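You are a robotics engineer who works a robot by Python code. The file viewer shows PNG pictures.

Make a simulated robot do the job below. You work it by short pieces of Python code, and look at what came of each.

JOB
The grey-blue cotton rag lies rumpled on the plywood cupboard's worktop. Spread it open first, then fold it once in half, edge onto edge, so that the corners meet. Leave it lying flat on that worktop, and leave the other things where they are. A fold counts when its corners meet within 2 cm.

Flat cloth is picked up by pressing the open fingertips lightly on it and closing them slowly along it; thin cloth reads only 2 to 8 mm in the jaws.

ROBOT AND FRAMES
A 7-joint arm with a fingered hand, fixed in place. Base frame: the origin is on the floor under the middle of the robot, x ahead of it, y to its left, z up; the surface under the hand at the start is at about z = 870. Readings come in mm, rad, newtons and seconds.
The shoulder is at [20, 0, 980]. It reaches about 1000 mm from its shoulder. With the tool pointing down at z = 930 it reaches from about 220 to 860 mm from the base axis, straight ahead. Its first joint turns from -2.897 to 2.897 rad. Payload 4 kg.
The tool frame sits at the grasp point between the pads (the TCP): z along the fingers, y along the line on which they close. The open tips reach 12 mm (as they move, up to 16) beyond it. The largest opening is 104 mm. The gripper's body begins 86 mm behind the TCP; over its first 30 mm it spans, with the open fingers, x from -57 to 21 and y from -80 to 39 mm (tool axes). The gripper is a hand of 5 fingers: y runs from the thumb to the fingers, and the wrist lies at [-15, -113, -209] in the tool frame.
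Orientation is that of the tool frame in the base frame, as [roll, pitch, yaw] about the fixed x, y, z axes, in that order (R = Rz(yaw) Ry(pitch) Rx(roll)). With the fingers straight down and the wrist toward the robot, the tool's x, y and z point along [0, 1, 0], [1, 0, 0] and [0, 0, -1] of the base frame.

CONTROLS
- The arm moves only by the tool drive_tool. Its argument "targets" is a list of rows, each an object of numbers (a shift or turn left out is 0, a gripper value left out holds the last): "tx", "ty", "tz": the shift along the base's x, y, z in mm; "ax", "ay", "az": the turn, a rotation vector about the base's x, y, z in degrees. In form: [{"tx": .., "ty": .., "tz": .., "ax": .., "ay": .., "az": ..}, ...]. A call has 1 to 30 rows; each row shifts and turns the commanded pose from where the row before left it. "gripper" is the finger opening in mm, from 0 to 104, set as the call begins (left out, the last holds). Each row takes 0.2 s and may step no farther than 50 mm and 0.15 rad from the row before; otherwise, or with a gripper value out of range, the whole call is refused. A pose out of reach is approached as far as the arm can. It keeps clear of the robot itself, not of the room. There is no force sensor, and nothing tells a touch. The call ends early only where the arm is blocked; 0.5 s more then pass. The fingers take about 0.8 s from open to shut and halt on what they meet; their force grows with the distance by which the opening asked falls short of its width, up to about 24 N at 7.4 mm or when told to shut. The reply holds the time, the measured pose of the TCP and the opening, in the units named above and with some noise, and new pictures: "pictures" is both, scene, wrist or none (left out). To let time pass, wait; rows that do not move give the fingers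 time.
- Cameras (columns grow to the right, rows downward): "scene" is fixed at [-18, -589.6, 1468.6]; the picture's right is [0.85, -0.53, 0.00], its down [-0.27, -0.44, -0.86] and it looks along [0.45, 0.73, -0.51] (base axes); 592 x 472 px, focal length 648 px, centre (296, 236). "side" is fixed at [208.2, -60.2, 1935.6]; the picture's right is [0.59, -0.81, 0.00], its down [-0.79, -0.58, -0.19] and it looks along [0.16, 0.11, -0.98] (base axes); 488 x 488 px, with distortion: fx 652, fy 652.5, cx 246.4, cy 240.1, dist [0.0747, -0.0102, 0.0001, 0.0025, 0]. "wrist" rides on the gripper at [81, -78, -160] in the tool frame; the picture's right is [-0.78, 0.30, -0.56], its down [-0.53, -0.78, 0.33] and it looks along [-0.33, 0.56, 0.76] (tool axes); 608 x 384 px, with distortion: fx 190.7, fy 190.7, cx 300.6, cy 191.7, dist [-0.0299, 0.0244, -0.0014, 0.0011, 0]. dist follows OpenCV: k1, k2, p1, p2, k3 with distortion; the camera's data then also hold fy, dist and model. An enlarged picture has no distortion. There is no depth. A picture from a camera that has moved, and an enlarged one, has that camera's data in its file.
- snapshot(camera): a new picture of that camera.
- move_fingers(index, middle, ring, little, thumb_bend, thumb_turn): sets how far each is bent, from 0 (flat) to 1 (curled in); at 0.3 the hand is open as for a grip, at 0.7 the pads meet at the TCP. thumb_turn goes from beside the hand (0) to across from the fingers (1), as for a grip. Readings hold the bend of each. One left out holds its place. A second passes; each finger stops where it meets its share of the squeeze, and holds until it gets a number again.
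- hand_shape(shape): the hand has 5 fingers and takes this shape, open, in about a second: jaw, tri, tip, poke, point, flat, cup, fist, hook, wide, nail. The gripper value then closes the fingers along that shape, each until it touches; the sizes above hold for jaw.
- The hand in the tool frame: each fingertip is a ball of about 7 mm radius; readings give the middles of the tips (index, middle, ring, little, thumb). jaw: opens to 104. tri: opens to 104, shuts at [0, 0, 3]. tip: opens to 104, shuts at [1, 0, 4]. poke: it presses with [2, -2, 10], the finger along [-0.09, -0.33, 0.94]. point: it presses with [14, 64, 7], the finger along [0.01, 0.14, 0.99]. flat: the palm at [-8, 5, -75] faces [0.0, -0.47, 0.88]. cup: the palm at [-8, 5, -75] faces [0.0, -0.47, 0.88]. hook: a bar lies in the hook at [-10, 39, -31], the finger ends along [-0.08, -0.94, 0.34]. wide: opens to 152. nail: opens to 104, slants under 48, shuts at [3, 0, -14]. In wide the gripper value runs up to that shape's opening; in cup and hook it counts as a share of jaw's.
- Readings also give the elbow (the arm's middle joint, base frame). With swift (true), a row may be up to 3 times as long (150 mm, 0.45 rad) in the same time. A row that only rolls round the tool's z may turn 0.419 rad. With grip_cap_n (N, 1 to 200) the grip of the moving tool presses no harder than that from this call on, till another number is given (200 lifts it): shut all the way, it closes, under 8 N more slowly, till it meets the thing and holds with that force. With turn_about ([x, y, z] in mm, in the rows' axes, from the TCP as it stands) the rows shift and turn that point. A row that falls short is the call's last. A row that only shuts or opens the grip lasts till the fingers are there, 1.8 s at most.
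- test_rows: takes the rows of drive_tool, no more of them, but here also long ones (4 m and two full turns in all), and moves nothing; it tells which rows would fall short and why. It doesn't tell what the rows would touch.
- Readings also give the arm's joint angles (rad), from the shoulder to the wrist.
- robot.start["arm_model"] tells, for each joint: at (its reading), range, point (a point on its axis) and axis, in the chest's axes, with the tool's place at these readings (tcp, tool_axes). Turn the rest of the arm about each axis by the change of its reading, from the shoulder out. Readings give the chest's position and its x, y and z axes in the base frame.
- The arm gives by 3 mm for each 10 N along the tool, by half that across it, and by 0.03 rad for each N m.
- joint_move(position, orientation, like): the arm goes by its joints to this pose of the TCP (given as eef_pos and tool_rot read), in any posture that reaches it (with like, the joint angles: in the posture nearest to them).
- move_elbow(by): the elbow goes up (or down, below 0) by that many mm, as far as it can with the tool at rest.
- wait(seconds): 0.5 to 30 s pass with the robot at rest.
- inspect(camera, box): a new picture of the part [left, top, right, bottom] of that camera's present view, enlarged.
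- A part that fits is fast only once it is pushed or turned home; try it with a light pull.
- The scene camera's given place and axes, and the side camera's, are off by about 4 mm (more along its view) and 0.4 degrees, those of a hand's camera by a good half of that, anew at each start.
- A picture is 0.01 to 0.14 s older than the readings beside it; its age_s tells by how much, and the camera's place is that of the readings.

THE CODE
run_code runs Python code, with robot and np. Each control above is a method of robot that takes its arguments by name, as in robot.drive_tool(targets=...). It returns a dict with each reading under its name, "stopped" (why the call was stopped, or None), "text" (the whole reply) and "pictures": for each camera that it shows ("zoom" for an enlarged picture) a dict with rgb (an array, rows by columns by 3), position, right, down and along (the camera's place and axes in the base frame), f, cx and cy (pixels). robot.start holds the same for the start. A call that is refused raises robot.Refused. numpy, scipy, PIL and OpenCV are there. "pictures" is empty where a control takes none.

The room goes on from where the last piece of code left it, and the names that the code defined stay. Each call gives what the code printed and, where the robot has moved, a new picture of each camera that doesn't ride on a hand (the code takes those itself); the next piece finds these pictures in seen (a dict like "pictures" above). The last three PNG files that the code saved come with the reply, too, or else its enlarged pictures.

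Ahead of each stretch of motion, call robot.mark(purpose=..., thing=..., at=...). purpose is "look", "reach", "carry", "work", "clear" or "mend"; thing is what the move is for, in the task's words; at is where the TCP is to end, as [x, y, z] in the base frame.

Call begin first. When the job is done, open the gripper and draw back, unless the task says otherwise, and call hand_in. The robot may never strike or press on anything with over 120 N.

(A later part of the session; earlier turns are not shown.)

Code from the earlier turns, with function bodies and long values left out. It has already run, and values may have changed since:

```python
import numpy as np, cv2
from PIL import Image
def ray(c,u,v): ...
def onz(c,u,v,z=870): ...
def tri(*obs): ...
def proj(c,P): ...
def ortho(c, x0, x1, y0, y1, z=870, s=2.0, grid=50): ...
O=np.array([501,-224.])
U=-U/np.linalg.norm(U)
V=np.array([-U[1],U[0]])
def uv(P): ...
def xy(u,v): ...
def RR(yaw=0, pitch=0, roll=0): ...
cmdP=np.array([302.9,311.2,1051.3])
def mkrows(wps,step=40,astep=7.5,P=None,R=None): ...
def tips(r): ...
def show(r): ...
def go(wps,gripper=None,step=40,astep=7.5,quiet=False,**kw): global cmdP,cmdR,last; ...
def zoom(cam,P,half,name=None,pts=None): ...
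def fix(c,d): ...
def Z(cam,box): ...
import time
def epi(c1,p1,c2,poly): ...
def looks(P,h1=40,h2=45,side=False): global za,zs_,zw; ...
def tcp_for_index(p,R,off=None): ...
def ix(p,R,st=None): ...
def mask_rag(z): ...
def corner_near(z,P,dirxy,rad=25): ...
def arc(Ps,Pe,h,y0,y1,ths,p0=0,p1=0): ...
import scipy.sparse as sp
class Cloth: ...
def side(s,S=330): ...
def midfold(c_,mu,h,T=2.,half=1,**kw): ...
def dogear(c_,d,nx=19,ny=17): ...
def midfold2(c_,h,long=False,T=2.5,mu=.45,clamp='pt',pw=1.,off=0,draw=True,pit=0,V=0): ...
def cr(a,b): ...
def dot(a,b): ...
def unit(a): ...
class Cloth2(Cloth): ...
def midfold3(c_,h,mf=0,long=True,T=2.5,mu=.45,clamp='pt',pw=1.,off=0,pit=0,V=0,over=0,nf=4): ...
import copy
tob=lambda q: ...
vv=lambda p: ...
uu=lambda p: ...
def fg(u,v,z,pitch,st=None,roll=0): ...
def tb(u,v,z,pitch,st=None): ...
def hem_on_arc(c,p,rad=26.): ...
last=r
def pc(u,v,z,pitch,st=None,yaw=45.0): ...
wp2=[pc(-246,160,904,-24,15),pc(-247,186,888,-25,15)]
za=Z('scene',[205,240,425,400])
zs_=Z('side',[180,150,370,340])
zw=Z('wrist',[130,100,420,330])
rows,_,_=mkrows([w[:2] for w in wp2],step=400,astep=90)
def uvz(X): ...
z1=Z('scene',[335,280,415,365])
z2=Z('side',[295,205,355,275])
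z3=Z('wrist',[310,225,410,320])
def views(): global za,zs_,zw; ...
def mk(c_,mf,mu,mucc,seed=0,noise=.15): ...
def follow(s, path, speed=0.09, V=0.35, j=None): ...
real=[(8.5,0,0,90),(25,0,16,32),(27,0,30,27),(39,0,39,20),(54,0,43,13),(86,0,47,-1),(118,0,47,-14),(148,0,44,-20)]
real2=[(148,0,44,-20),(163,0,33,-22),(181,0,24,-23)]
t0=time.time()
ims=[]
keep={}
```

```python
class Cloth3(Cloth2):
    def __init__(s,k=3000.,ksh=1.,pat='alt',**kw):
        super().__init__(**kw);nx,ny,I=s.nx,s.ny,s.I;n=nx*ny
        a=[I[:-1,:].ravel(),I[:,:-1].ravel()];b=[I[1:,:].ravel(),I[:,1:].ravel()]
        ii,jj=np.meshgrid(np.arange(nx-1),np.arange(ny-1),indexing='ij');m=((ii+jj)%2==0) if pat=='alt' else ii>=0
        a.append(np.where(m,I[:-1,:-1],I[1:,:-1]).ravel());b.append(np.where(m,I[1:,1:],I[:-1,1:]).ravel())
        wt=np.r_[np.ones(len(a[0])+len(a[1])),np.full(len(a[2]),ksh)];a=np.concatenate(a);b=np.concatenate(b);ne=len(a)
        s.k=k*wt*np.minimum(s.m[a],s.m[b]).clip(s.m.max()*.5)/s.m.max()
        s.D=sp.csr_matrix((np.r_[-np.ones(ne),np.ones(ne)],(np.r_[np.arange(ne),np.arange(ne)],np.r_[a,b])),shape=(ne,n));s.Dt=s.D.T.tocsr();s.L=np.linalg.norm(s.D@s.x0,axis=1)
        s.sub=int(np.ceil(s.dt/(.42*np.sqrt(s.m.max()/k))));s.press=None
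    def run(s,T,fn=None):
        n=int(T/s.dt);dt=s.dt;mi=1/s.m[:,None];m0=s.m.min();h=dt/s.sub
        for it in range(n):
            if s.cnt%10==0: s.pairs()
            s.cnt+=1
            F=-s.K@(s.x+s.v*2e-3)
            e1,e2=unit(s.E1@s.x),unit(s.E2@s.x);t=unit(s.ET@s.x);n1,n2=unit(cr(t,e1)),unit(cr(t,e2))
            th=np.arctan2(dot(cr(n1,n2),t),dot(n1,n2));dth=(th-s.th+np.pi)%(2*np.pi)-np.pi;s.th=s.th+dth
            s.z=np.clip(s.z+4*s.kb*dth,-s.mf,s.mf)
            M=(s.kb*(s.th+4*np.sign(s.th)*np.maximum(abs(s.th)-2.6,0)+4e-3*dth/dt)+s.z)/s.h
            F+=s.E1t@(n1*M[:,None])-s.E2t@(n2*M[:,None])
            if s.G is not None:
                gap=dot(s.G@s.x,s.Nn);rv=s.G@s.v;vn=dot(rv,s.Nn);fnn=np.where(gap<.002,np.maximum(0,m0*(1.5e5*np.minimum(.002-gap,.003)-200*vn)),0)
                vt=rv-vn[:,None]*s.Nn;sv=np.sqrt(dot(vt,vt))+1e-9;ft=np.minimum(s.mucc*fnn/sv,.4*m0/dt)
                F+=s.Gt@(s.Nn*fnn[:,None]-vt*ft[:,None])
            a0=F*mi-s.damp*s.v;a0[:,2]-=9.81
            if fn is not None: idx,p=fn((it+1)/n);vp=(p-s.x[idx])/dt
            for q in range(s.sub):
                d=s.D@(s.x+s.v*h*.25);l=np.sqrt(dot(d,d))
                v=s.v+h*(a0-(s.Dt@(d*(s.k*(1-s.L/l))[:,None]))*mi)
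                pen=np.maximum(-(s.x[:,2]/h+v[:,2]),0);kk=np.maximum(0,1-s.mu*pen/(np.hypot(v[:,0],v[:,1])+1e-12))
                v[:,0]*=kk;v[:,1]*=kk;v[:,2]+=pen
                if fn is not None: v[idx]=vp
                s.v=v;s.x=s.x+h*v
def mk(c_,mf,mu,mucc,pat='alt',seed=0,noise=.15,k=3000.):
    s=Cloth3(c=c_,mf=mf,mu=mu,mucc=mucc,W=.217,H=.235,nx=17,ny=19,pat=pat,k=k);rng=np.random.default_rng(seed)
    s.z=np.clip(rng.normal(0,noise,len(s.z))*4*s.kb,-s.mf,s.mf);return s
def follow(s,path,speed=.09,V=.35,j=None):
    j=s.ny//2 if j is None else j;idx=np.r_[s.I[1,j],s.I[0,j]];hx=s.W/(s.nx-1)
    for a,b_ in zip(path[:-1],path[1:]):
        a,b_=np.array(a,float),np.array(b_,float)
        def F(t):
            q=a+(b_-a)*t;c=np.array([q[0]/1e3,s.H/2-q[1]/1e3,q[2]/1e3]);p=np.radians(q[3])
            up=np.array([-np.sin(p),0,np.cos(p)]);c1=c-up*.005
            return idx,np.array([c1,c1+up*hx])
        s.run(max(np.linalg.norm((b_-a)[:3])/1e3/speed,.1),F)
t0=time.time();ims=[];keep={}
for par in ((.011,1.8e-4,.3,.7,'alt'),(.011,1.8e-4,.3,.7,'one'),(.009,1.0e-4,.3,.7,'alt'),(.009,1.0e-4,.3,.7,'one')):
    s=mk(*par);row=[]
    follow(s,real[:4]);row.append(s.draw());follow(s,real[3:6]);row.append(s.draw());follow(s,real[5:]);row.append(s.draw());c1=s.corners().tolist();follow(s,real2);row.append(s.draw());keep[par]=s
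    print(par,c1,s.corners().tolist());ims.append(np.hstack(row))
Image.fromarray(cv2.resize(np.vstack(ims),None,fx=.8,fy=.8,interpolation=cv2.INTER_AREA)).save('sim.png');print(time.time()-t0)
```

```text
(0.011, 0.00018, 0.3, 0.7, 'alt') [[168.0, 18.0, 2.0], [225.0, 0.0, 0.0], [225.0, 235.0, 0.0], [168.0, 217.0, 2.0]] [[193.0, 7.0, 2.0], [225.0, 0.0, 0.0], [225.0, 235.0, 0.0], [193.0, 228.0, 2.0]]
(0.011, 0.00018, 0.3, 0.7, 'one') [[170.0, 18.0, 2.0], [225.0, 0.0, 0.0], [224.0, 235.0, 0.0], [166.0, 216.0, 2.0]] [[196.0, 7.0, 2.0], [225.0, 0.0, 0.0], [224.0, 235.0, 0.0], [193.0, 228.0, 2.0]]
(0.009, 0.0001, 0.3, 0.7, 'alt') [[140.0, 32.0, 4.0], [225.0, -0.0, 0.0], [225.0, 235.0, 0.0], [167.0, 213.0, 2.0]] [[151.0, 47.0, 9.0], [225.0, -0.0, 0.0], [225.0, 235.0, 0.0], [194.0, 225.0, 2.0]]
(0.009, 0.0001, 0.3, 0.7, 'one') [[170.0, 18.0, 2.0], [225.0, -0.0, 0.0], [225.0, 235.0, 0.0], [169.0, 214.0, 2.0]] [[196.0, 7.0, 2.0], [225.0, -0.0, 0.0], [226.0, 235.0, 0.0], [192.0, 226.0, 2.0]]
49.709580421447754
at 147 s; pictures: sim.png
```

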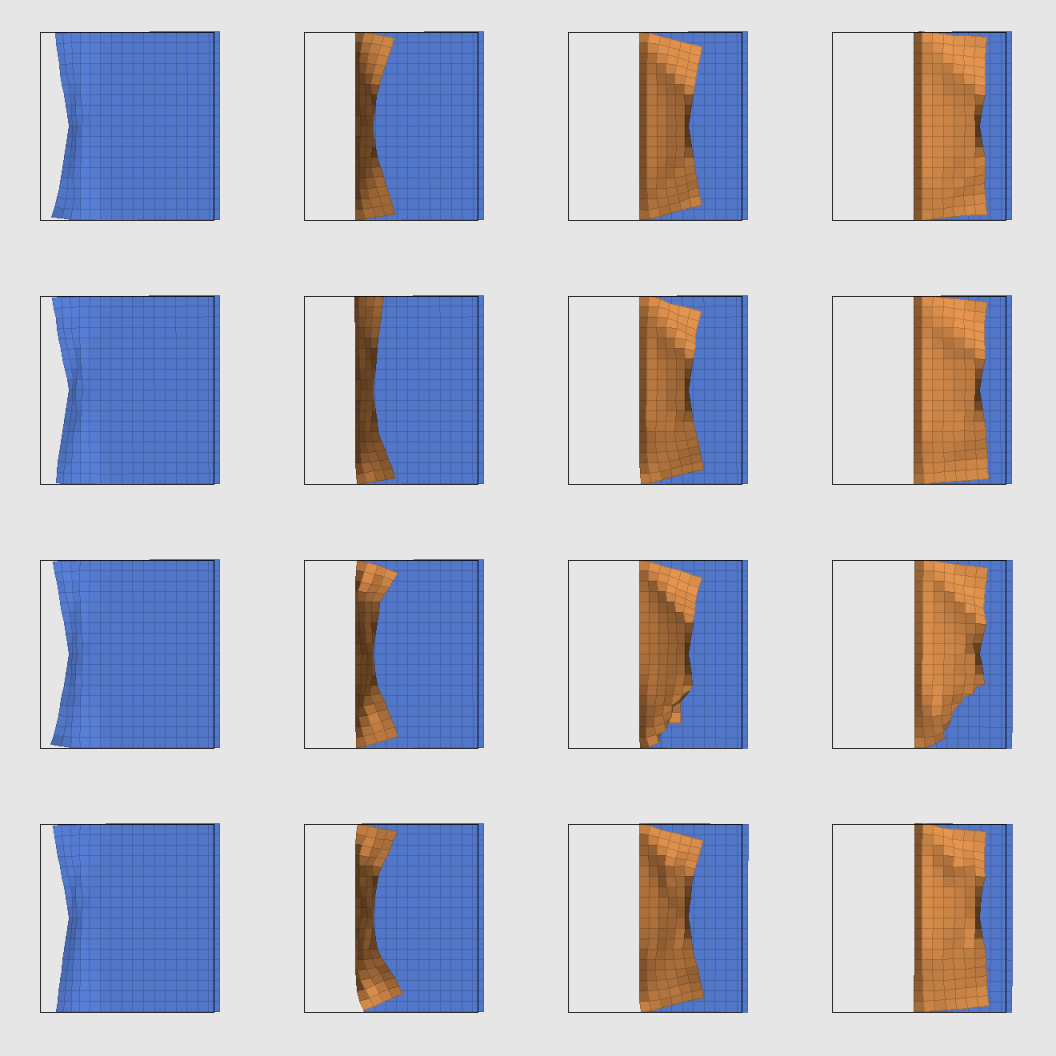

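```python
def hold_idx(s): j=s.ny//2;return np.r_[s.I[1,j],s.I[0,j]]
def kinked(par):
    s=mk(*par);follow(s,real)
    hi=hold_idx(s);hp=s.x[hi].copy();fi=int(np.argmin(s.x[s.I[:,0],0]))
    L_=np.r_[s.I[fi,0],s.I[fi,3],s.I[fi,6]];R2=np.r_[s.I[fi,-1],s.I[fi,-4],s.I[fi,-7]];pl,pr=s.x[L_].copy(),s.x[R2].copy()
    s.run(.5,lambda t:(np.r_[hi,L_,R2],np.r_[hp,pl+[0,.023*t,0],pr-[0,.023*t,0]]));s.run(.3,lambda t:(hi,hp));return s,fi
def info(s,fi=None):
    c=s.corners();f0=s.I[np.argmin(s.x[s.I[:,0],0]),0];f1=s.I[np.argmin(s.x[s.I[:,-1],0]),-1]
    return 'gaps %s %s base %s width %.0f top %.0f'%((c[0]-c[1])[:2],(c[3]-c[2])[:2],c[1,0],(s.x[f1,1]-s.x[f0,1])*1e3,s.x[:,2].max()*1e3)
t0=time.time();ims=[];K={}
for par in ((.011,1.8e-4,.3,.7,'one'),(.011,3e-4,.3,.5,'alt')):
    s,fi=kinked(par);row=[s.draw()];print(par,info(s));follow(s,real2);row.append(s.draw());print(' on',info(s));K[par]=copy.deepcopy(s)
    follow(s,[(181,0,24,-23),(170,0,60,-15),(160,0,98,-5)]);row.append(s.draw());print(' lifted',info(s))
    follow(s,[(160,0,98,-5),(200,0,80,-20),(228,0,40,-25),(232,0,15,-25)]);s.run(.4);row.append(s.draw());print(' laid',info(s));ims.append(np.hstack(row))
Image.fromarray(np.vstack(ims)).save('sim.png');print(time.time()-t0)
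```

```text
(0.011, 0.00018, 0.3, 0.7, 'one') gaps [-70. -16.] [-71. -14.] base 236.0 width 204 top 52
 on gaps [-67. -15.] [-56. -28.] base 261.0 width 215 top 32
 lifted gaps [-56.  44.] [-63. -94.] base 277.0 width 213 top 107
 laid gaps [-59. -23.] [-51. -72.] base 327.0 width 213 top 33
(0.011, 0.0003, 0.3, 0.5, 'alt') gaps [-85.  12.] [-81.  -3.] base 223.0 width 199 top 53
 on gaps [-71.  10.] [-66.  -6.] base 235.0 width 204 top 36
 lifted gaps [-59.  39.] [-64. -54.] base 233.0 width 187 top 107
 laid gaps [-92.  49.] [-80. -15.] base 269.0 width 190 top 32
62.599945306777954
at 147 s; pictures: sim.png
```

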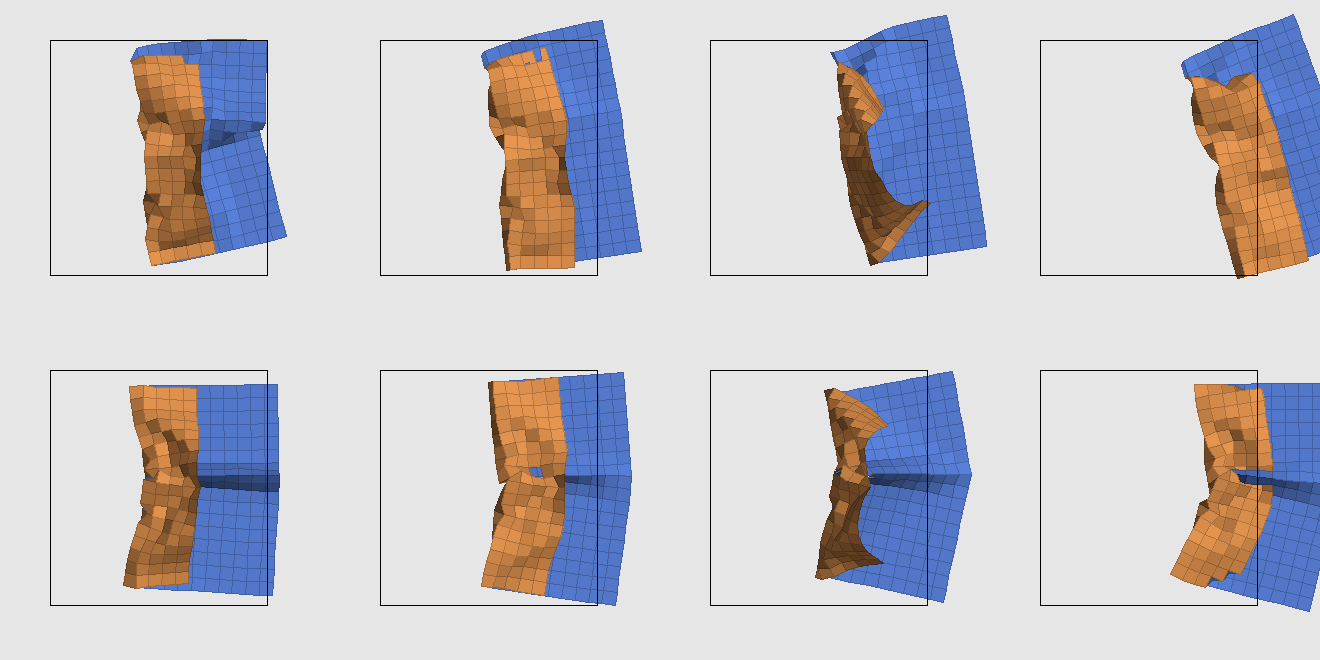

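```python
up=[(cmdP+[6,6,50],RR(45,-10))]
for yaw in (-45,-35,125,135):
    for pitch in (0,):
        rows,_,_=mkrows(up+[(np.r_[xy(-225,120),945],RR((45+yaw)/2,0)),(np.r_[xy(-222,112),925],RR(yaw,pitch)),(np.r_[xy(-222,112),884],None)],step=400,astep=90)
        print(yaw,pitch,robot.test_rows(targets=rows)['text'].split('\n')[0])
print(last['joint angles'])
def ortho_uv(c,u0,u1,v0,v1,z=880,s=4):
    Ug=u0+(np.arange(int((u1-u0)*s))+.5)/s;Vg=v1-(np.arange(int((v1-v0)*s))+.5)/s
    P=O[None,None]+Ug[None,:,None]*U+Vg[:,None,None]*V;P=np.concatenate([P,np.full(P.shape[:2]+(1,),z)],-1)
    q=proj(c,P).astype(np.float32);im=cv2.remap(c['rgb'],q[...,0],q[...,1],cv2.INTER_CUBIC).copy()
    for a in range(int(np.ceil(u0/20)*20),int(u1),20):
        for b_ in range(int(np.ceil(v0/20)*20),int(v1),20):
            cv2.circle(im,(int((a-u0)*s),int((v1-b_)*s)),1,(255,0,0),-1);cv2.putText(im,str(b_),(2,int((v1-b_)*s)+4),0,.4,(255,255,0),1)
        cv2.putText(im,str(a),(int((a-u0)*s)-16,12),0,.4,(255,255,0),1)
    return im
Image.fromarray(ortho_uv(zw,-400,-110,50,240,885)).save('w.png')
```

```text
-45 0 every row is in reach
-35 0 every row is in reach
125 0 every row is in reach
135 0 every row is in reach
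[-0.227, 0.29, -0.155, 1.878, -2.859, -0.806, 2.257]
at 147 s; pictures: scene, side, w.png
```

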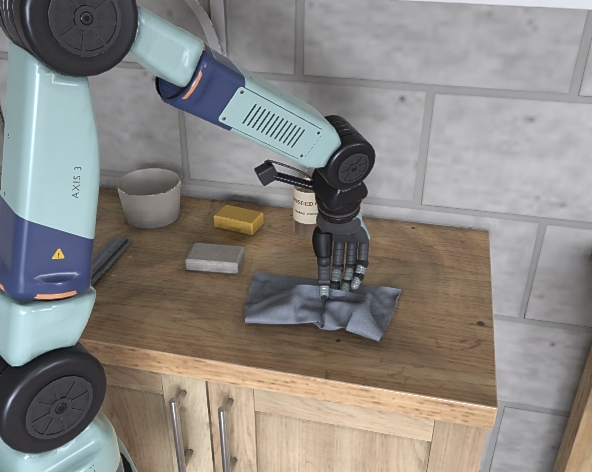

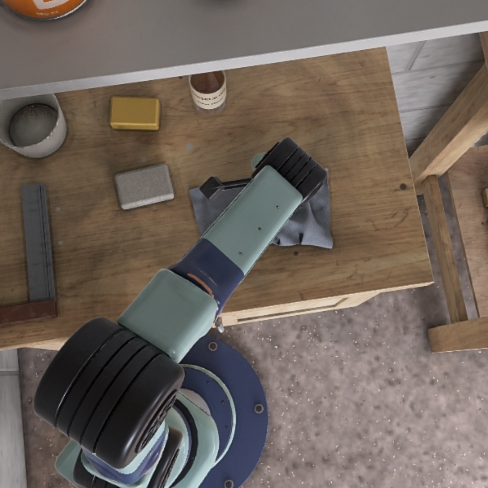

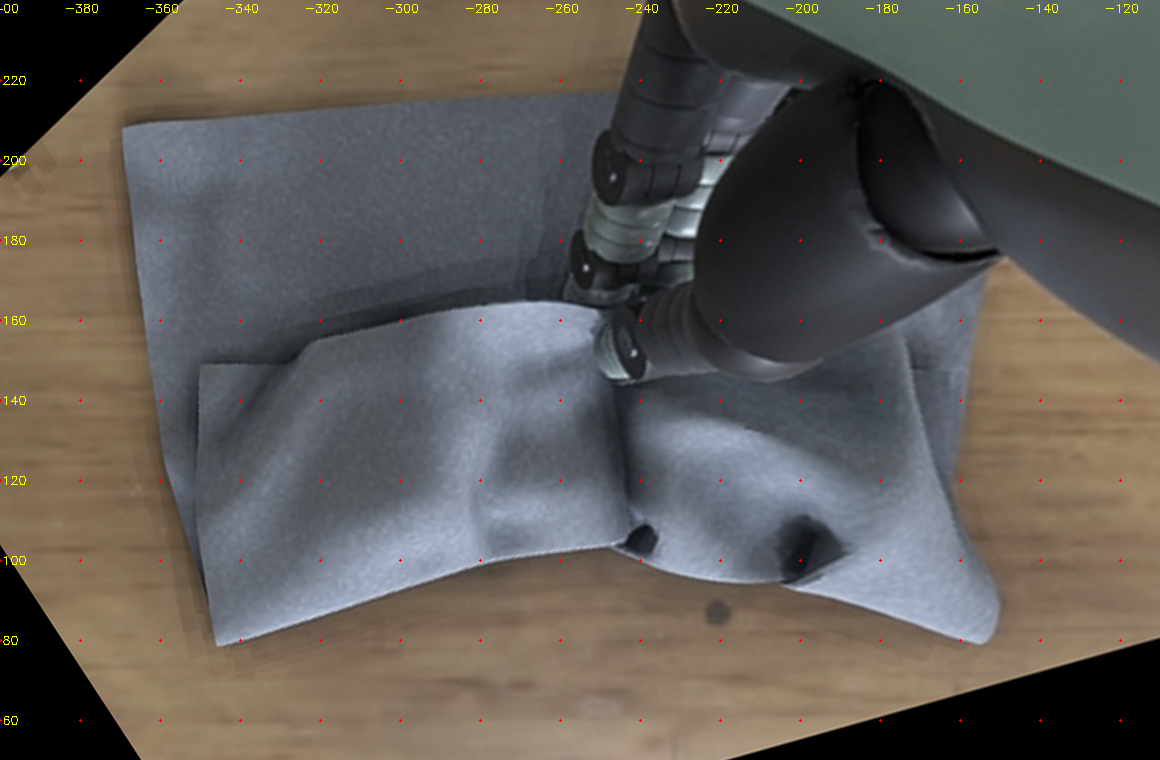

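```python
robot.mark(purpose='mend',thing='rag',at=[float(v) for v in np.r_[xy(-222,114),930]])
r=go([(cmdP+[3,3,2],None)],gripper=22,grip_cap_n=200,quiet=True)
wp=[(cmdP+[8,8,22],RR(45,-18),14),(np.r_[xy(-238,150),945],RR(65,-8),25),(np.r_[xy(-226,120),945],RR(110,0),25),(np.r_[xy(-222,114),935],RR(134,0),25)]
r=go(wp[:1],quiet=True)
r=go(wp[1:],gripper=72,astep=8.3)
print(r['fingertips'])
views()
```

```text
t 151.4 pos [428.8, 12.9, 933.6] cmd [427.3  14.4 935. ] w 72.5 stopped None
 tips [[395.2, 39.6, 929.5], [407.0, 50.7, 929.7], [418.3, 63.1, 933.5], [427.3, 74.3, 947.8], [459.2, -18.4, 929.8]]
 q [0.113, 0.452, -0.002, 1.609, -2.749, -1.606, 0.592] elbow [184.5, -17.1, 1320.9] bend [0.43, 0.42, 0.43, 0.44, 0.42, 0.99]
[[5.5, 42.6, 4.2], [-10.7, 42.3, 4.0], [-27.4, 43.3, 0.2], [-41.7, 45.1, -14.1], [0.0, -43.7, 3.7]]
at 151 s; pictures: scene, side, za.png, zb.png, w.png
```

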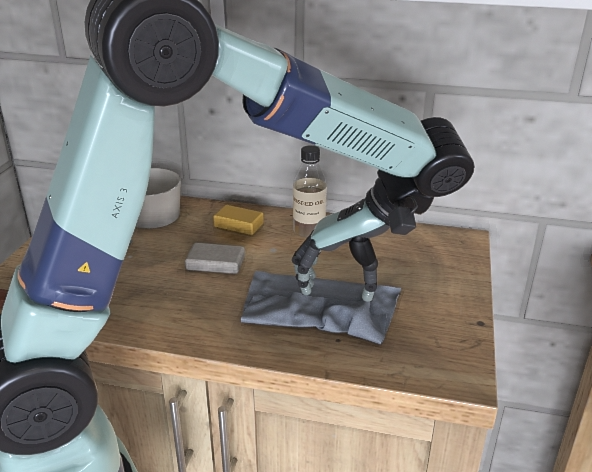

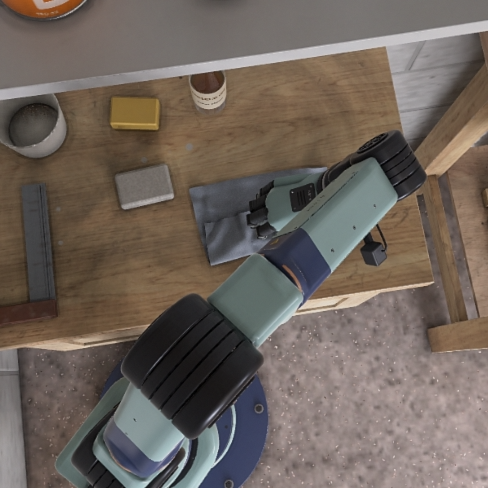

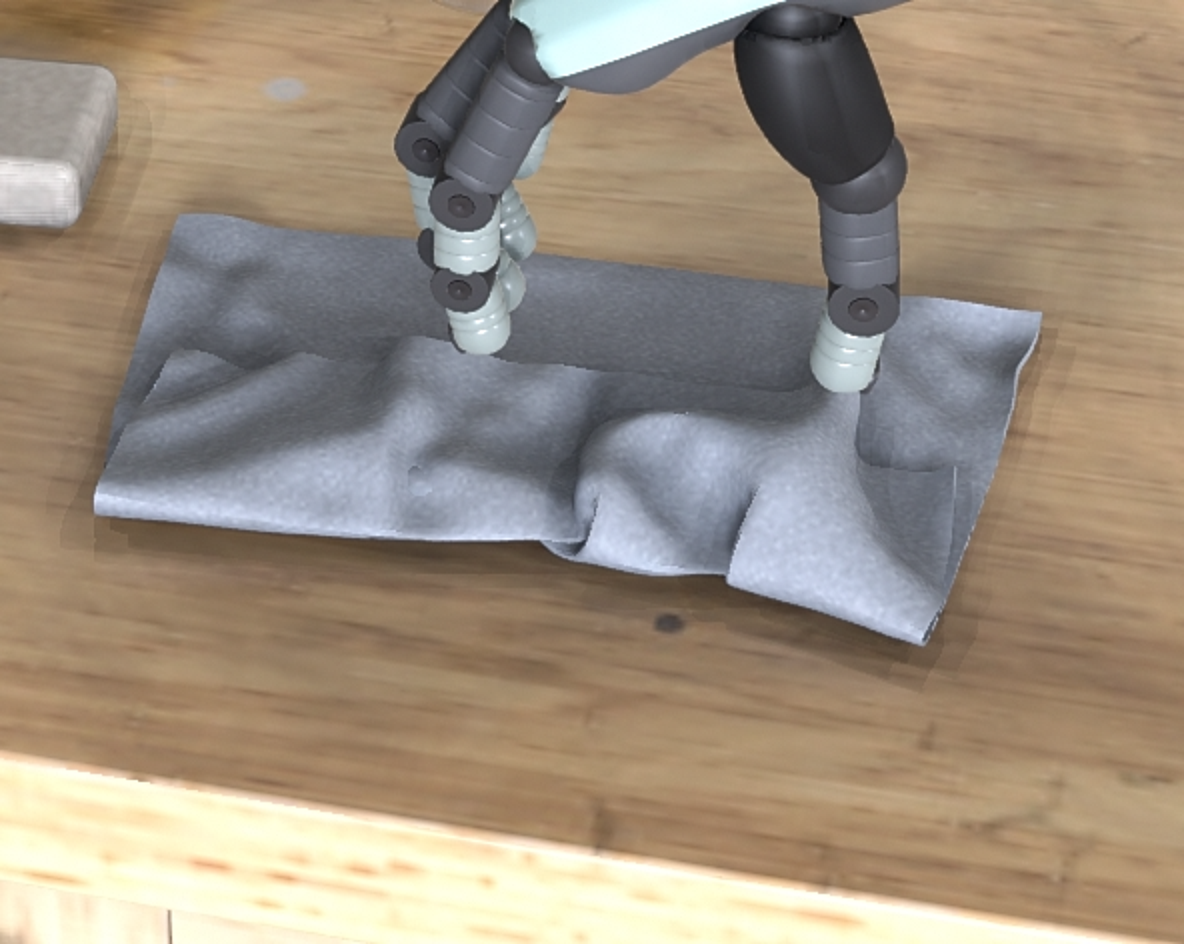

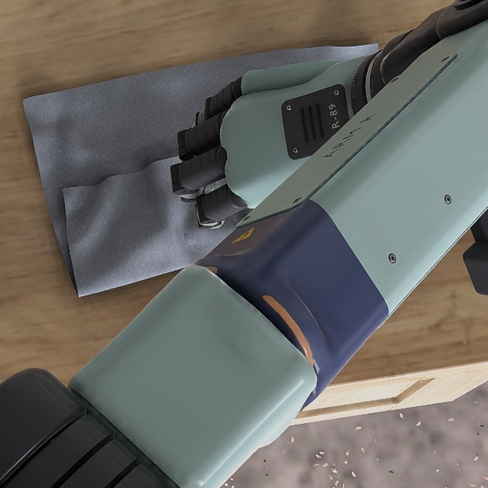

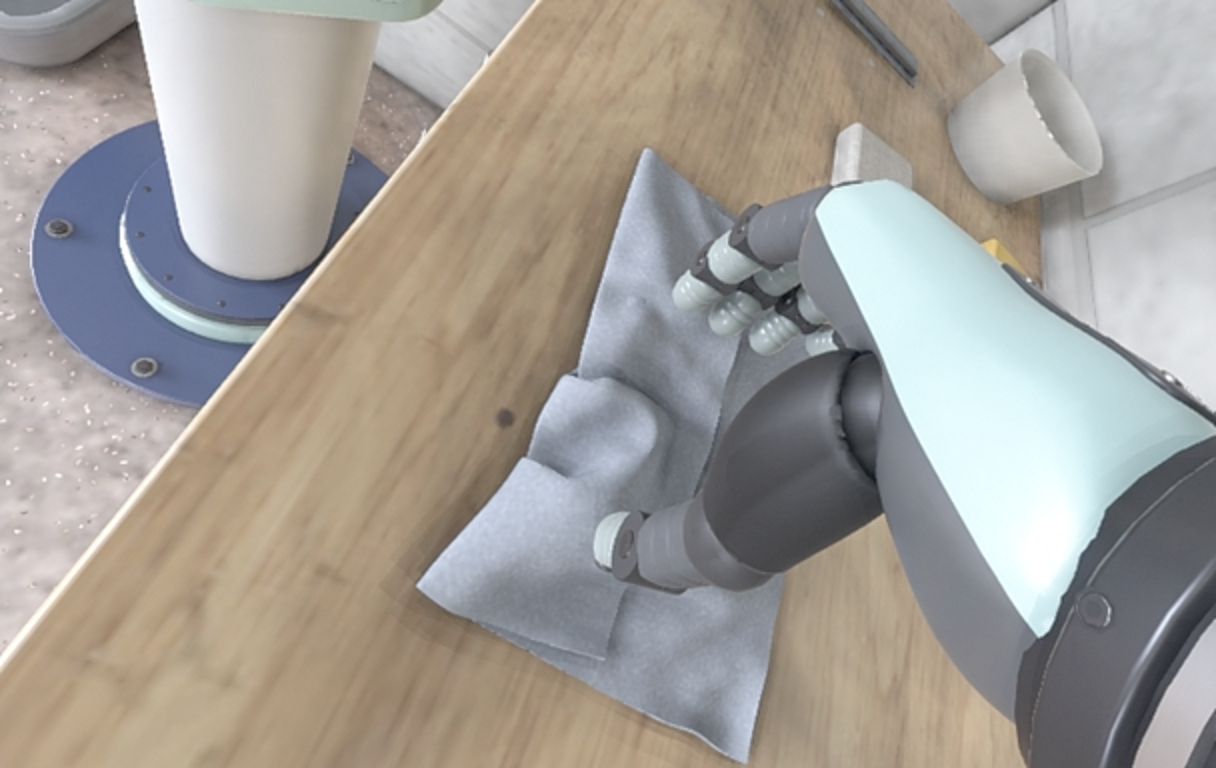

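```python
print('foldL',uvz(tri((za,47,255),(zw,323,74),(zs_,78,296))),'foldR',uvz(tri((za,461,322),(zw,208,293))))
print('k1',uvz(tri((za,290,272),(zw,287,186))),'k2',uvz(tri((za,364,290),(zw,263,229))))
print('B',uvz(tri((za,478,233),(zw,302,330))),'A',uvz(tri((za,520,156),(zw,374,381))),'C',uvz(tri((za,87,176),(zs_,63,188))),'D',uvz(tri((za,89,107),(zs_,22,99))))
Image.fromarray(ortho_uv(zw,-400,-110,50,240,882)).save('w.png')
print([uvz(t) for t in tips(last)])
```

```text
foldL (-353.1, 79.9, 880.3) foldR (-149.8, 77.5, 880.7)
k1 (-234.2, 93.1, 881.9) k2 (-197.9, 91.2, 879.6)
B (-150.2, 144.5, 882.7) A (-137.2, 210.8, 885.8) C (-354.3, 153.9, 875.4) D (-372.7, 217.2, 874.6)
[(-262.5, 108.7, 929.5), (-262.1, 124.9, 929.7), (-263.0, 141.6, 933.5), (-264.8, 155.9, 947.8), (-176.1, 113.9, 929.8)]
at 151 s; pictures: w.png
```

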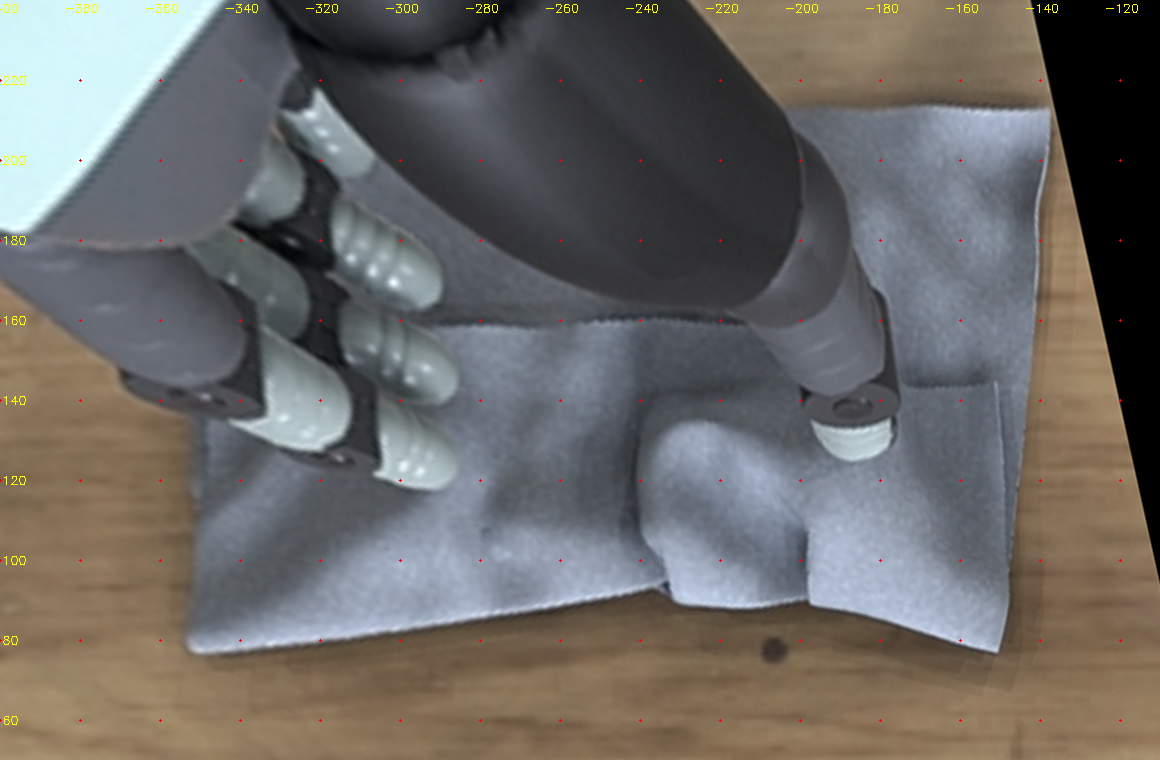

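```python
Pg=np.r_[xy(-216,108),882.6]
robot.mark(purpose='mend',thing='rag',at=[float(v) for v in Pg])
r=go([(Pg+[0,0,22],RR(134,0),30),(Pg+[0,0,6],None,10),(Pg,None,6)])
print([uvz(t) for t in tips(r)])
r=go([(Pg,None),(Pg,None)],gripper=104)
print([uvz(t) for t in tips(r)],r['fingertips'])
views()
```

```text
t 152.8 pos [428.5, 5.0, 883.0] cmd [427.2   5.9 882.6] w 72.6 stopped None
 tips [[394.9, 31.8, 878.9], [406.8, 42.9, 879.1], [418.1, 55.2, 882.9], [427.2, 66.4, 897.2], [458.9, -26.4, 879.2]]
 q [0.143, 0.525, 0.016, 1.651, -2.765, -1.503, 0.543] elbow [208.0, -26.0, 1309.4] bend [0.43, 0.42, 0.43, 0.44, 0.42, 0.99]
[(-257.0, 103.1, 878.9), (-256.6, 119.2, 879.1), (-257.5, 136.0, 882.9), (-259.2, 150.3, 897.2), (-170.7, 108.1, 879.2)]
t 158.2 pos [429.3, 5.2, 882.4] cmd [427.2   5.9 882.6] w 94.4 stopped None
 tips [[384.1, 43.3, 880.7], [396.3, 55.3, 879.1], [408.2, 67.9, 882.4], [420.4, 75.6, 901.3], [471.3, -37.9, 881.7]]
 q [0.143, 0.527, 0.016, 1.651, -2.763, -1.501, 0.541] elbow [207.5, -28.2, 1309.8] bend [0.31, 0.3, 0.3, 0.3, 0.35, 0.97]
[(-272.8, 103.4, 880.7), (-272.9, 120.5, 879.1), (-273.5, 137.8, 882.4), (-270.5, 151.9, 901.3), (-153.8, 108.9, 881.7)] [[6.0, 58.8, 1.9], [-11.1, 59.0, 3.4], [-28.4, 59.7, 0.1], [-42.5, 56.8, -18.8], [-0.2, -60.2, 0.5]]
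at 159 s; pictures: scene, side, za.png, zb.png, w.png
```

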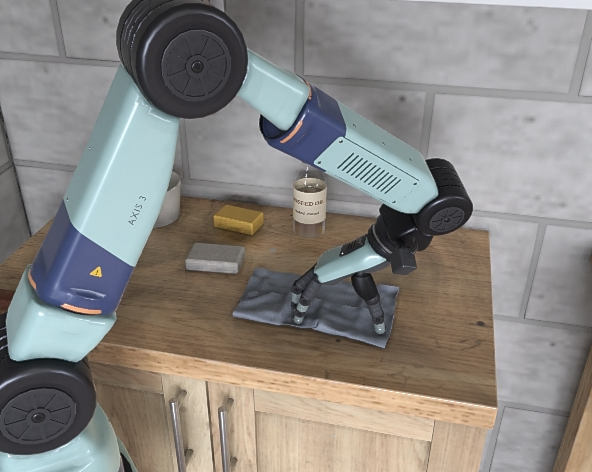

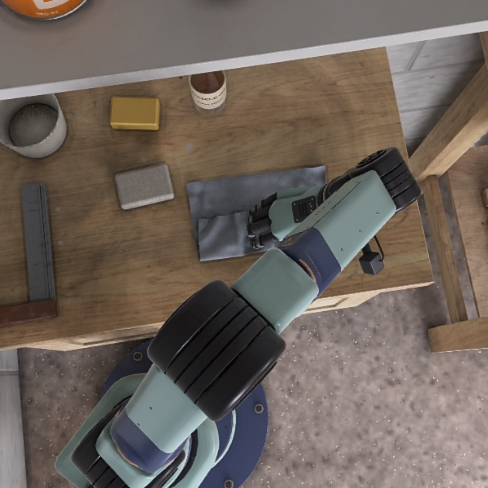

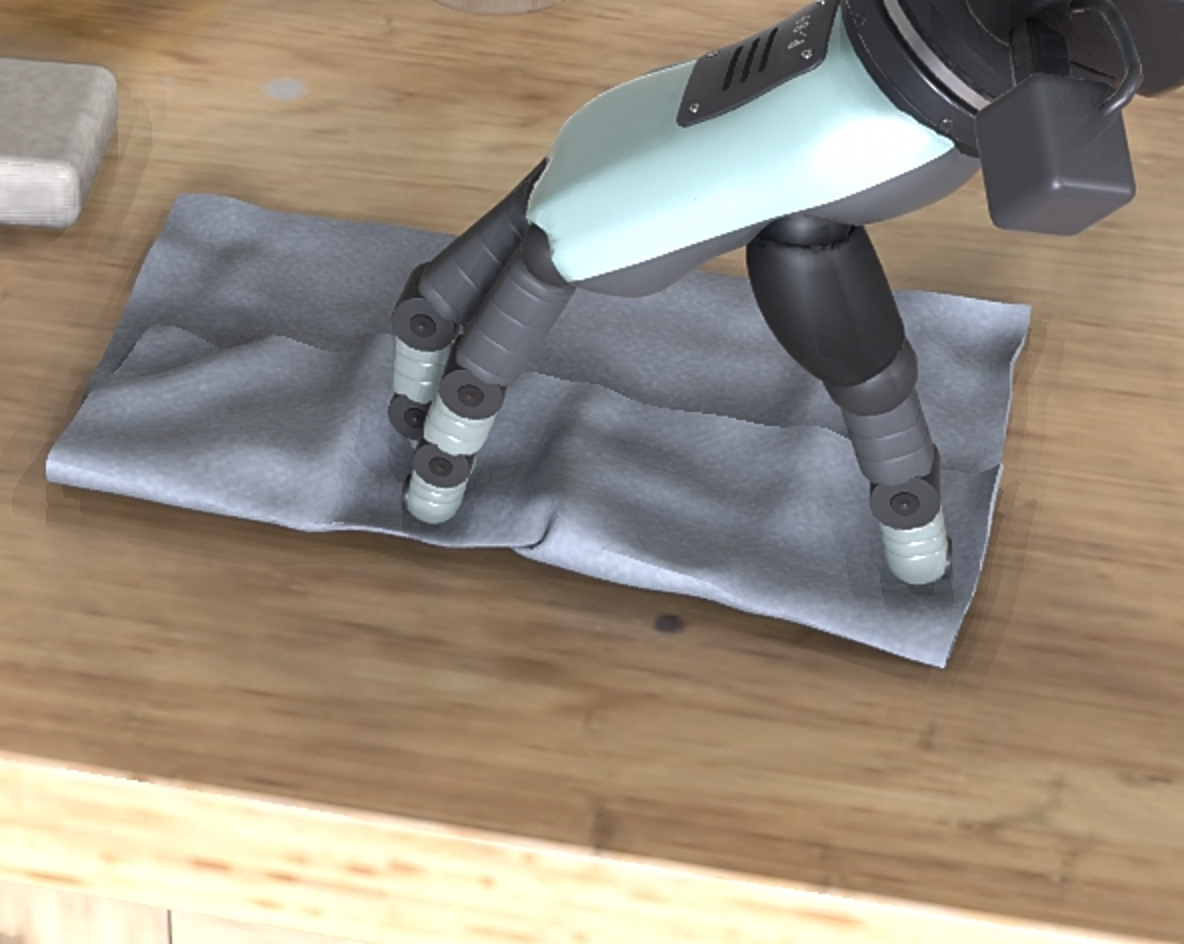

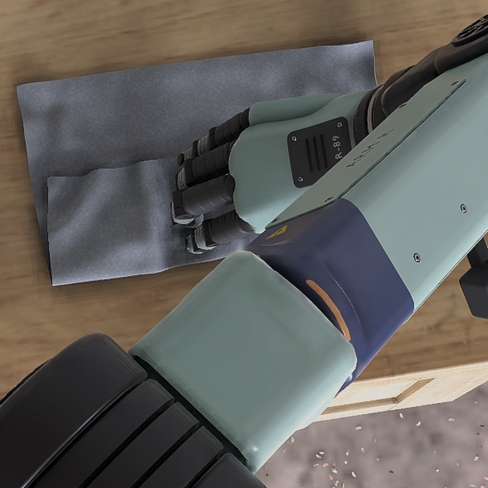

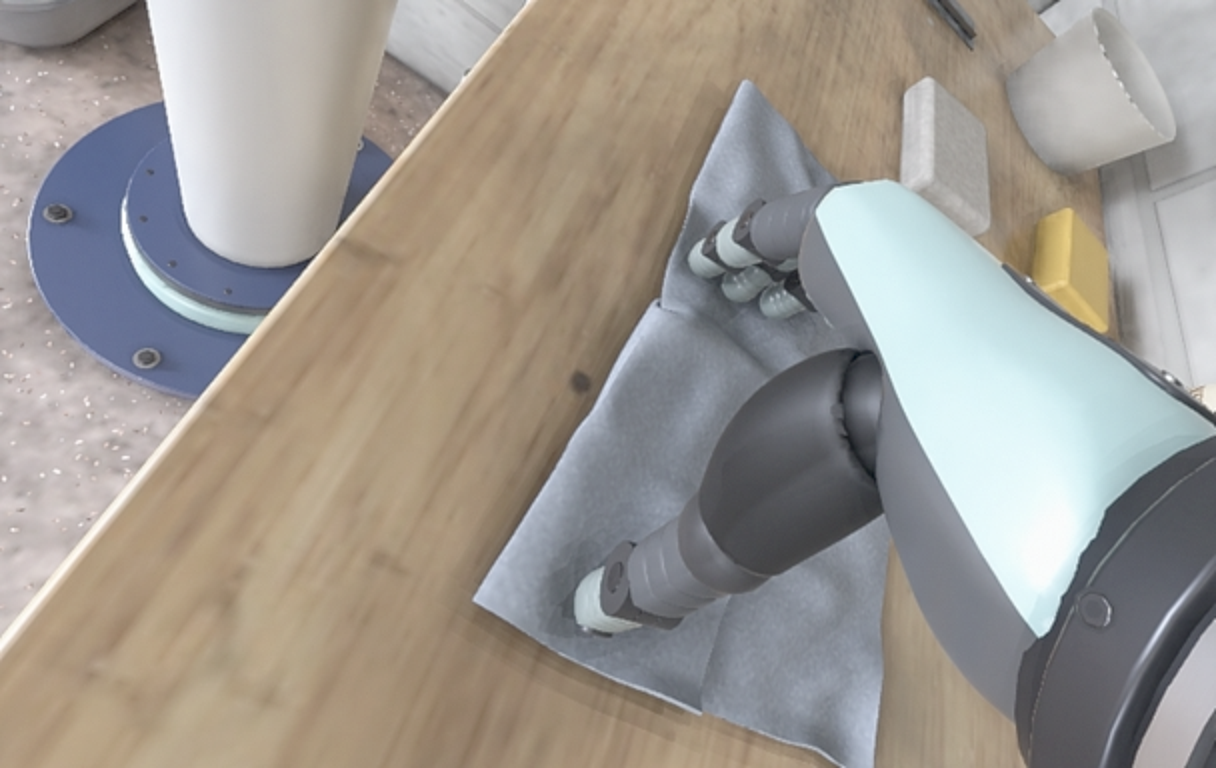

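```python
print('foldL',uvz(tri((za,23,238),(zw,373,40),(zs_,53,285))),'foldR',uvz(tri((za,472,333),(zw,237,300))))
print('k1',uvz(tri((za,266,273),(zw,330,150))))
print('B',uvz(tri((za,500,232),(zw,350,357))),'A',uvz(tri((za,515,153),(zs_,373,40))),'C',uvz(tri((za,77,162),(zs_,47,178))),'D',uvz(tri((za,90,97),(zs_,16,85))))
z1=Z('scene',[285,300,345,345]);z3=Z('wrist',[255,160,335,220])
Image.fromarray(z1['rgb']).save('za.png');Image.fromarray((255*(z3['rgb']/255.)**0.7).astype(np.uint8)).save('w.png')
```

```text
foldL (-368.3, 89.3, 881.6) foldR (-144.5, 76.3, 876.2)
k1 (-245.2, 89.9, 881.4)
B (-139.4, 140.8, 888.1) A (-139.0, 222.4, 879.6) C (-362.9, 161.8, 877.3) D (-375.4, 227.3, 874.3)
at 161 s; pictures: za.png, w.png
```

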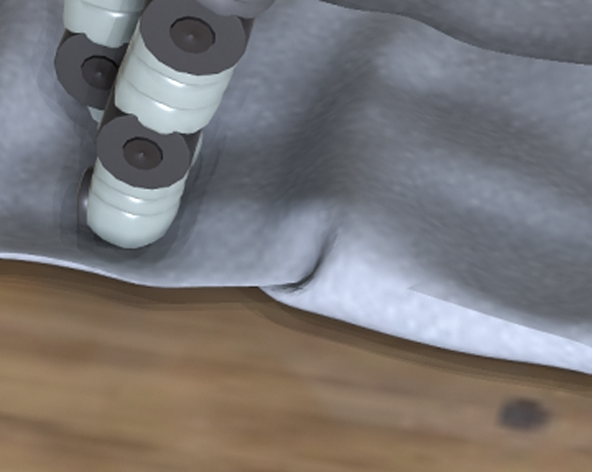

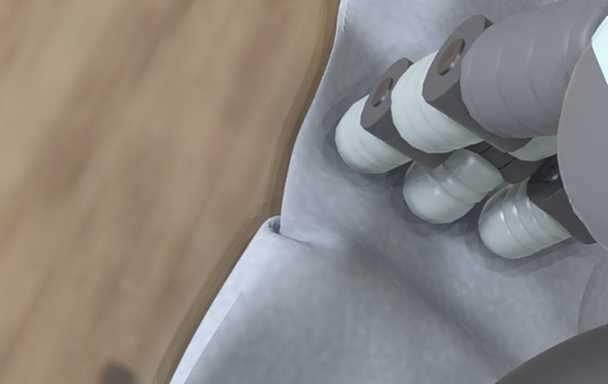

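```python
def mk4(c_,mf,mu,mucc,ksh,seed=0,amp=.004,k=1500.):
    s=Cloth3(c=c_,mf=mf,mu=mu,mucc=mucc,W=.217,H=.235,nx=17,ny=19,pat='one',k=k,ksh=ksh);rng=np.random.default_rng(seed)
    from scipy.ndimage import gaussian_filter
    z=gaussian_filter(rng.normal(size=(17,19)),1.0);z=np.maximum(z/z.std(),0)*amp*.6;z[:,5]+=amp*1.5;z[:,4]+=amp*.6;z[:,6]+=amp*.6
    X=s.x0.copy();X[:,2]=z.ravel()
    e1,e2=unit(s.E1@X),unit(s.E2@X);t=unit(s.ET@X);n1,n2=unit(cr(t,e1)),unit(cr(t,e2));th=np.arctan2(dot(cr(n1,n2),t),dot(n1,n2))
    s.z=np.clip(-5*s.kb*th*1.5,-s.mf,s.mf);s.run(.3);return s
def follow(s,path,speed=.09,V=.4,j=None,line=True):
    j=s.ny//2 if j is None else j;idx=np.r_[s.I[1,j-1:j+2],s.I[0,j]] if line else np.r_[s.I[1,j],s.I[0,j]];hx=s.W/(s.nx-1);hy=s.H/(s.ny-1)
    for a,b_ in zip(path[:-1],path[1:]):
        a,b_=np.array(a,float),np.array(b_,float)
        def F(t):
            q=a+(b_-a)*t;c=np.array([q[0]/1e3,s.H/2-q[1]/1e3,q[2]/1e3]);p=np.radians(q[3]);k=min(1,(90-q[3])/58)
            up=np.array([-np.sin(p),0,np.cos(p)]);fw=np.array([np.cos(p),0,np.sin(p)]);lat=np.array([0,1,0.]);c1=c-up*.005
            if not line: return idx,np.array([c1,c1+up*hx])
            return idx,np.array([c1-hy*(lat*np.cos(V*k)+fw*np.sin(V*k)),c1,c1+hy*(lat*np.cos(V*k)-fw*np.sin(V*k)),c1+up*hx])
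        s.run(max(np.linalg.norm((b_-a)[:3])/1e3/speed,.1),F)
t0=time.time();ims=[];keep={}
for par in ((.011,1.8e-4,.3,.7,1.),(.011,1.8e-4,.3,.7,.02),(.009,1.2e-4,.3,.7,.02),(.011,3.5e-4,.3,.7,.02),(.008,1.0e-4,.3,.7,.006)):
    s=mk4(*par);row=[]
    follow(s,real[:4]);row.append(s.draw());follow(s,real[3:6]);row.append(s.draw());follow(s,real[5:]);row.append(s.draw());c1=info(s);follow(s,real2);row.append(s.draw());keep[par]=s
    print(par,c1,'|',info(s));ims.append(np.hstack(row))
Image.fromarray(cv2.resize(np.vstack(ims),None,fx=.75,fy=.75,interpolation=cv2.INTER_AREA)).save('sim.png');print(time.time()-t0)
```

```text
(0.011, 0.00018, 0.3, 0.7, 1.0) gaps [-214.   28.] [-161.  -21.] base 307.0 width 182 top 59 | gaps [-188.    4.] [-152.  -39.] base 335.0 width 187 top 54
(0.011, 0.00018, 0.3, 0.7, 0.02) gaps [-49.  16.] [-150.  -60.] base 218.0 width 174 top 54 | gaps [-27.   4.] [-131.  -64.] base 219.0 width 169 top 35
(0.009, 0.00012, 0.3, 0.7, 0.02) gaps [-160.  100.] [-166.  -82.] base 217.0 width 53 top 54 | gaps [-140.   92.] [-144.  -80.] base 219.0 width 63 top 35
(0.011, 0.00035, 0.3, 0.7, 0.02) gaps [-62.  13.] [-57. -20.] base 226.0 width 233 top 52 | gaps [-34.   5.] [-32.  -8.] base 227.0 width 235 top 32
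(0.008, 0.0001, 0.3, 0.7, 0.006) gaps [-148.   39.] [-169.  -91.] base 214.0 width 105 top 64 | gaps [-116.   45.] [-146. -107.] base 214.0 width 54 top 38
66.03637051582336
at 161 s; pictures: sim.png
```

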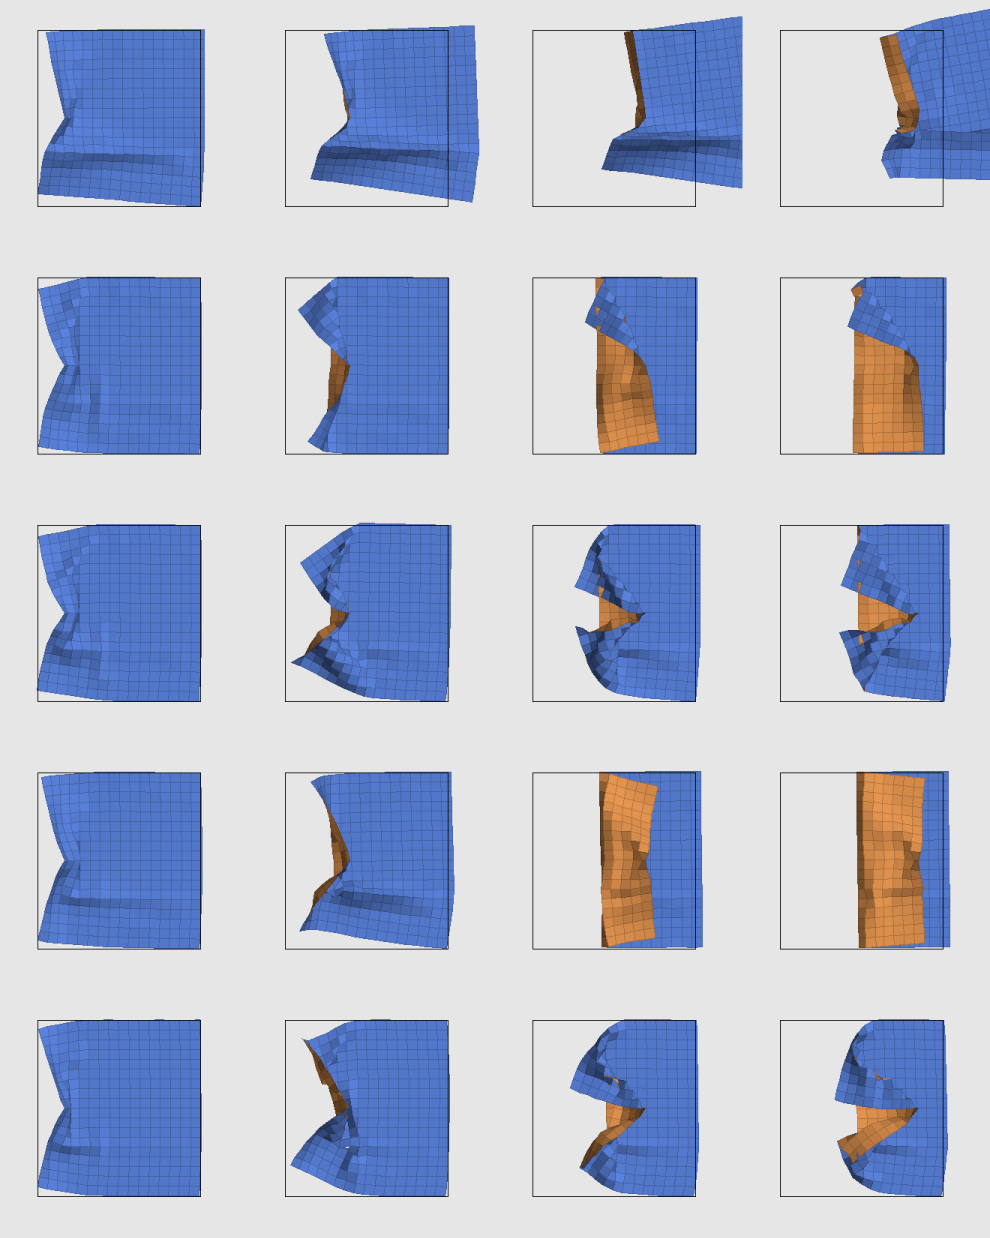

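```python
def folded(c_,mf,mu,mucc,ksh,seed=0):
    s=mk4(c_,mf,mu,mucc,ksh,seed,amp=.003);z0=s.z.copy();hx=s.W/16;X=s.x0.copy().reshape(17,19,3)
    ang=np.radians([0]*10);pts={6:(6*hx,0.001)}
    p=np.array([6*hx,0.]);dirs=[150,8,-12,-3,0,0]
    for i,a in zip(range(5,-1,-1),dirs):
        p=p+hx*np.array([np.cos(np.radians(a)),np.sin(np.radians(a))]);X[i,:,0]=p[0];X[i,:,2]=max(p[1],.0025)
    s.x=X.reshape(-1,3);s.v*=0
    e1,e2=unit(s.E1@s.x),unit(s.E2@s.x);t=unit(s.ET@s.x);n1,n2=unit(cr(t,e1)),unit(cr(t,e2));s.th=np.arctan2(dot(cr(n1,n2),t),dot(n1,n2))
    s.z=np.where(abs(s.th)>.4,-np.sign(s.th)*np.minimum(s.mf,s.kb*abs(s.th)),z0);s.damp=40;s.run(.4);s.damp=4;return s
def pull(s,idx,path,speed=.08):
    p0=s.x[idx].copy();prev=np.zeros(3)
    for q in path:
        q=np.array(q)/1e3;s.run(max(.1,np.linalg.norm(q-prev)/speed),lambda t:(idx,p0+prev+(q-prev)*t));prev=q
t0=time.time();ims=[];FS={}
for par in ((.011,1.8e-4,.3,.7,1.),(.011,3.5e-4,.3,.7,.02),(.013,5e-4,.3,.7,.2)):
    s0=folded(*par);FS[par]=s0;row=[s0.draw()];print(par,info(s0));gap=-(s0.corners()[0,0]-s0.corners()[1,0])
    for name,idx,path in (('mid h8',s0.I[1,9:10],[(8,0,8),(gap,0,8),(gap,0,2)]),('mid h25',s0.I[1,9:10],[(3,0,25),(gap-10,0,25),(gap,0,3)]),('two pts',s0.I[1,[4,14]],[(gap,0,0)])):
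        s=copy.deepcopy(s0);pull(s,idx,path);s.run(.25);row.append(s.draw());print('  ',name,info(s))
    ims.append(np.hstack(row))
Image.fromarray(cv2.resize(np.vstack(ims),None,fx=.75,fy=.75,interpolation=cv2.INTER_AREA)).save('sim.png');print(time.time()-t0)
```

```text
(0.011, 0.00018, 0.3, 0.7, 1.0) gaps [-81.  -0.] [-81.   0.] base 217.0 width 235 top 5
   mid h8 gaps [-56.  -4.] [-48.  -4.] base 268.0 width 235 top 12
   mid h25 gaps [-12.   1.] [-14.   1.] base 227.0 width 235 top 14
   two pts gaps [-57.  -0.] [-57.   0.] base 273.0 width 235 top 7
(0.011, 0.00035, 0.3, 0.7, 0.02) gaps [-82.  -0.] [-81.   0.] base 217.0 width 235 top 5
   mid h8 gaps [-73.   0.] [-74.   0.] base 276.0 width 235 top 13
   mid h25 gaps [-5. -0.] [-5.  0.] base 218.0 width 235 top 10
   two pts gaps [-79.   1.] [-80.   1.] base 284.0 width 235 top 9
(0.013, 0.0005, 0.3, 0.7, 0.2) gaps [-81.  -0.] [-81.   0.] base 217.0 width 235 top 6
   mid h8 gaps [-81.  -0.] [-80.   0.] base 295.0 width 235 top 6
   mid h25 gaps [-40.  -0.] [-40.   0.] base 251.0 width 235 top 18
   two pts gaps [-81.   0.] [-81.   0.] base 294.0 width 235 top 6
79.01630330085754
at 161 s; pictures: sim.png
```

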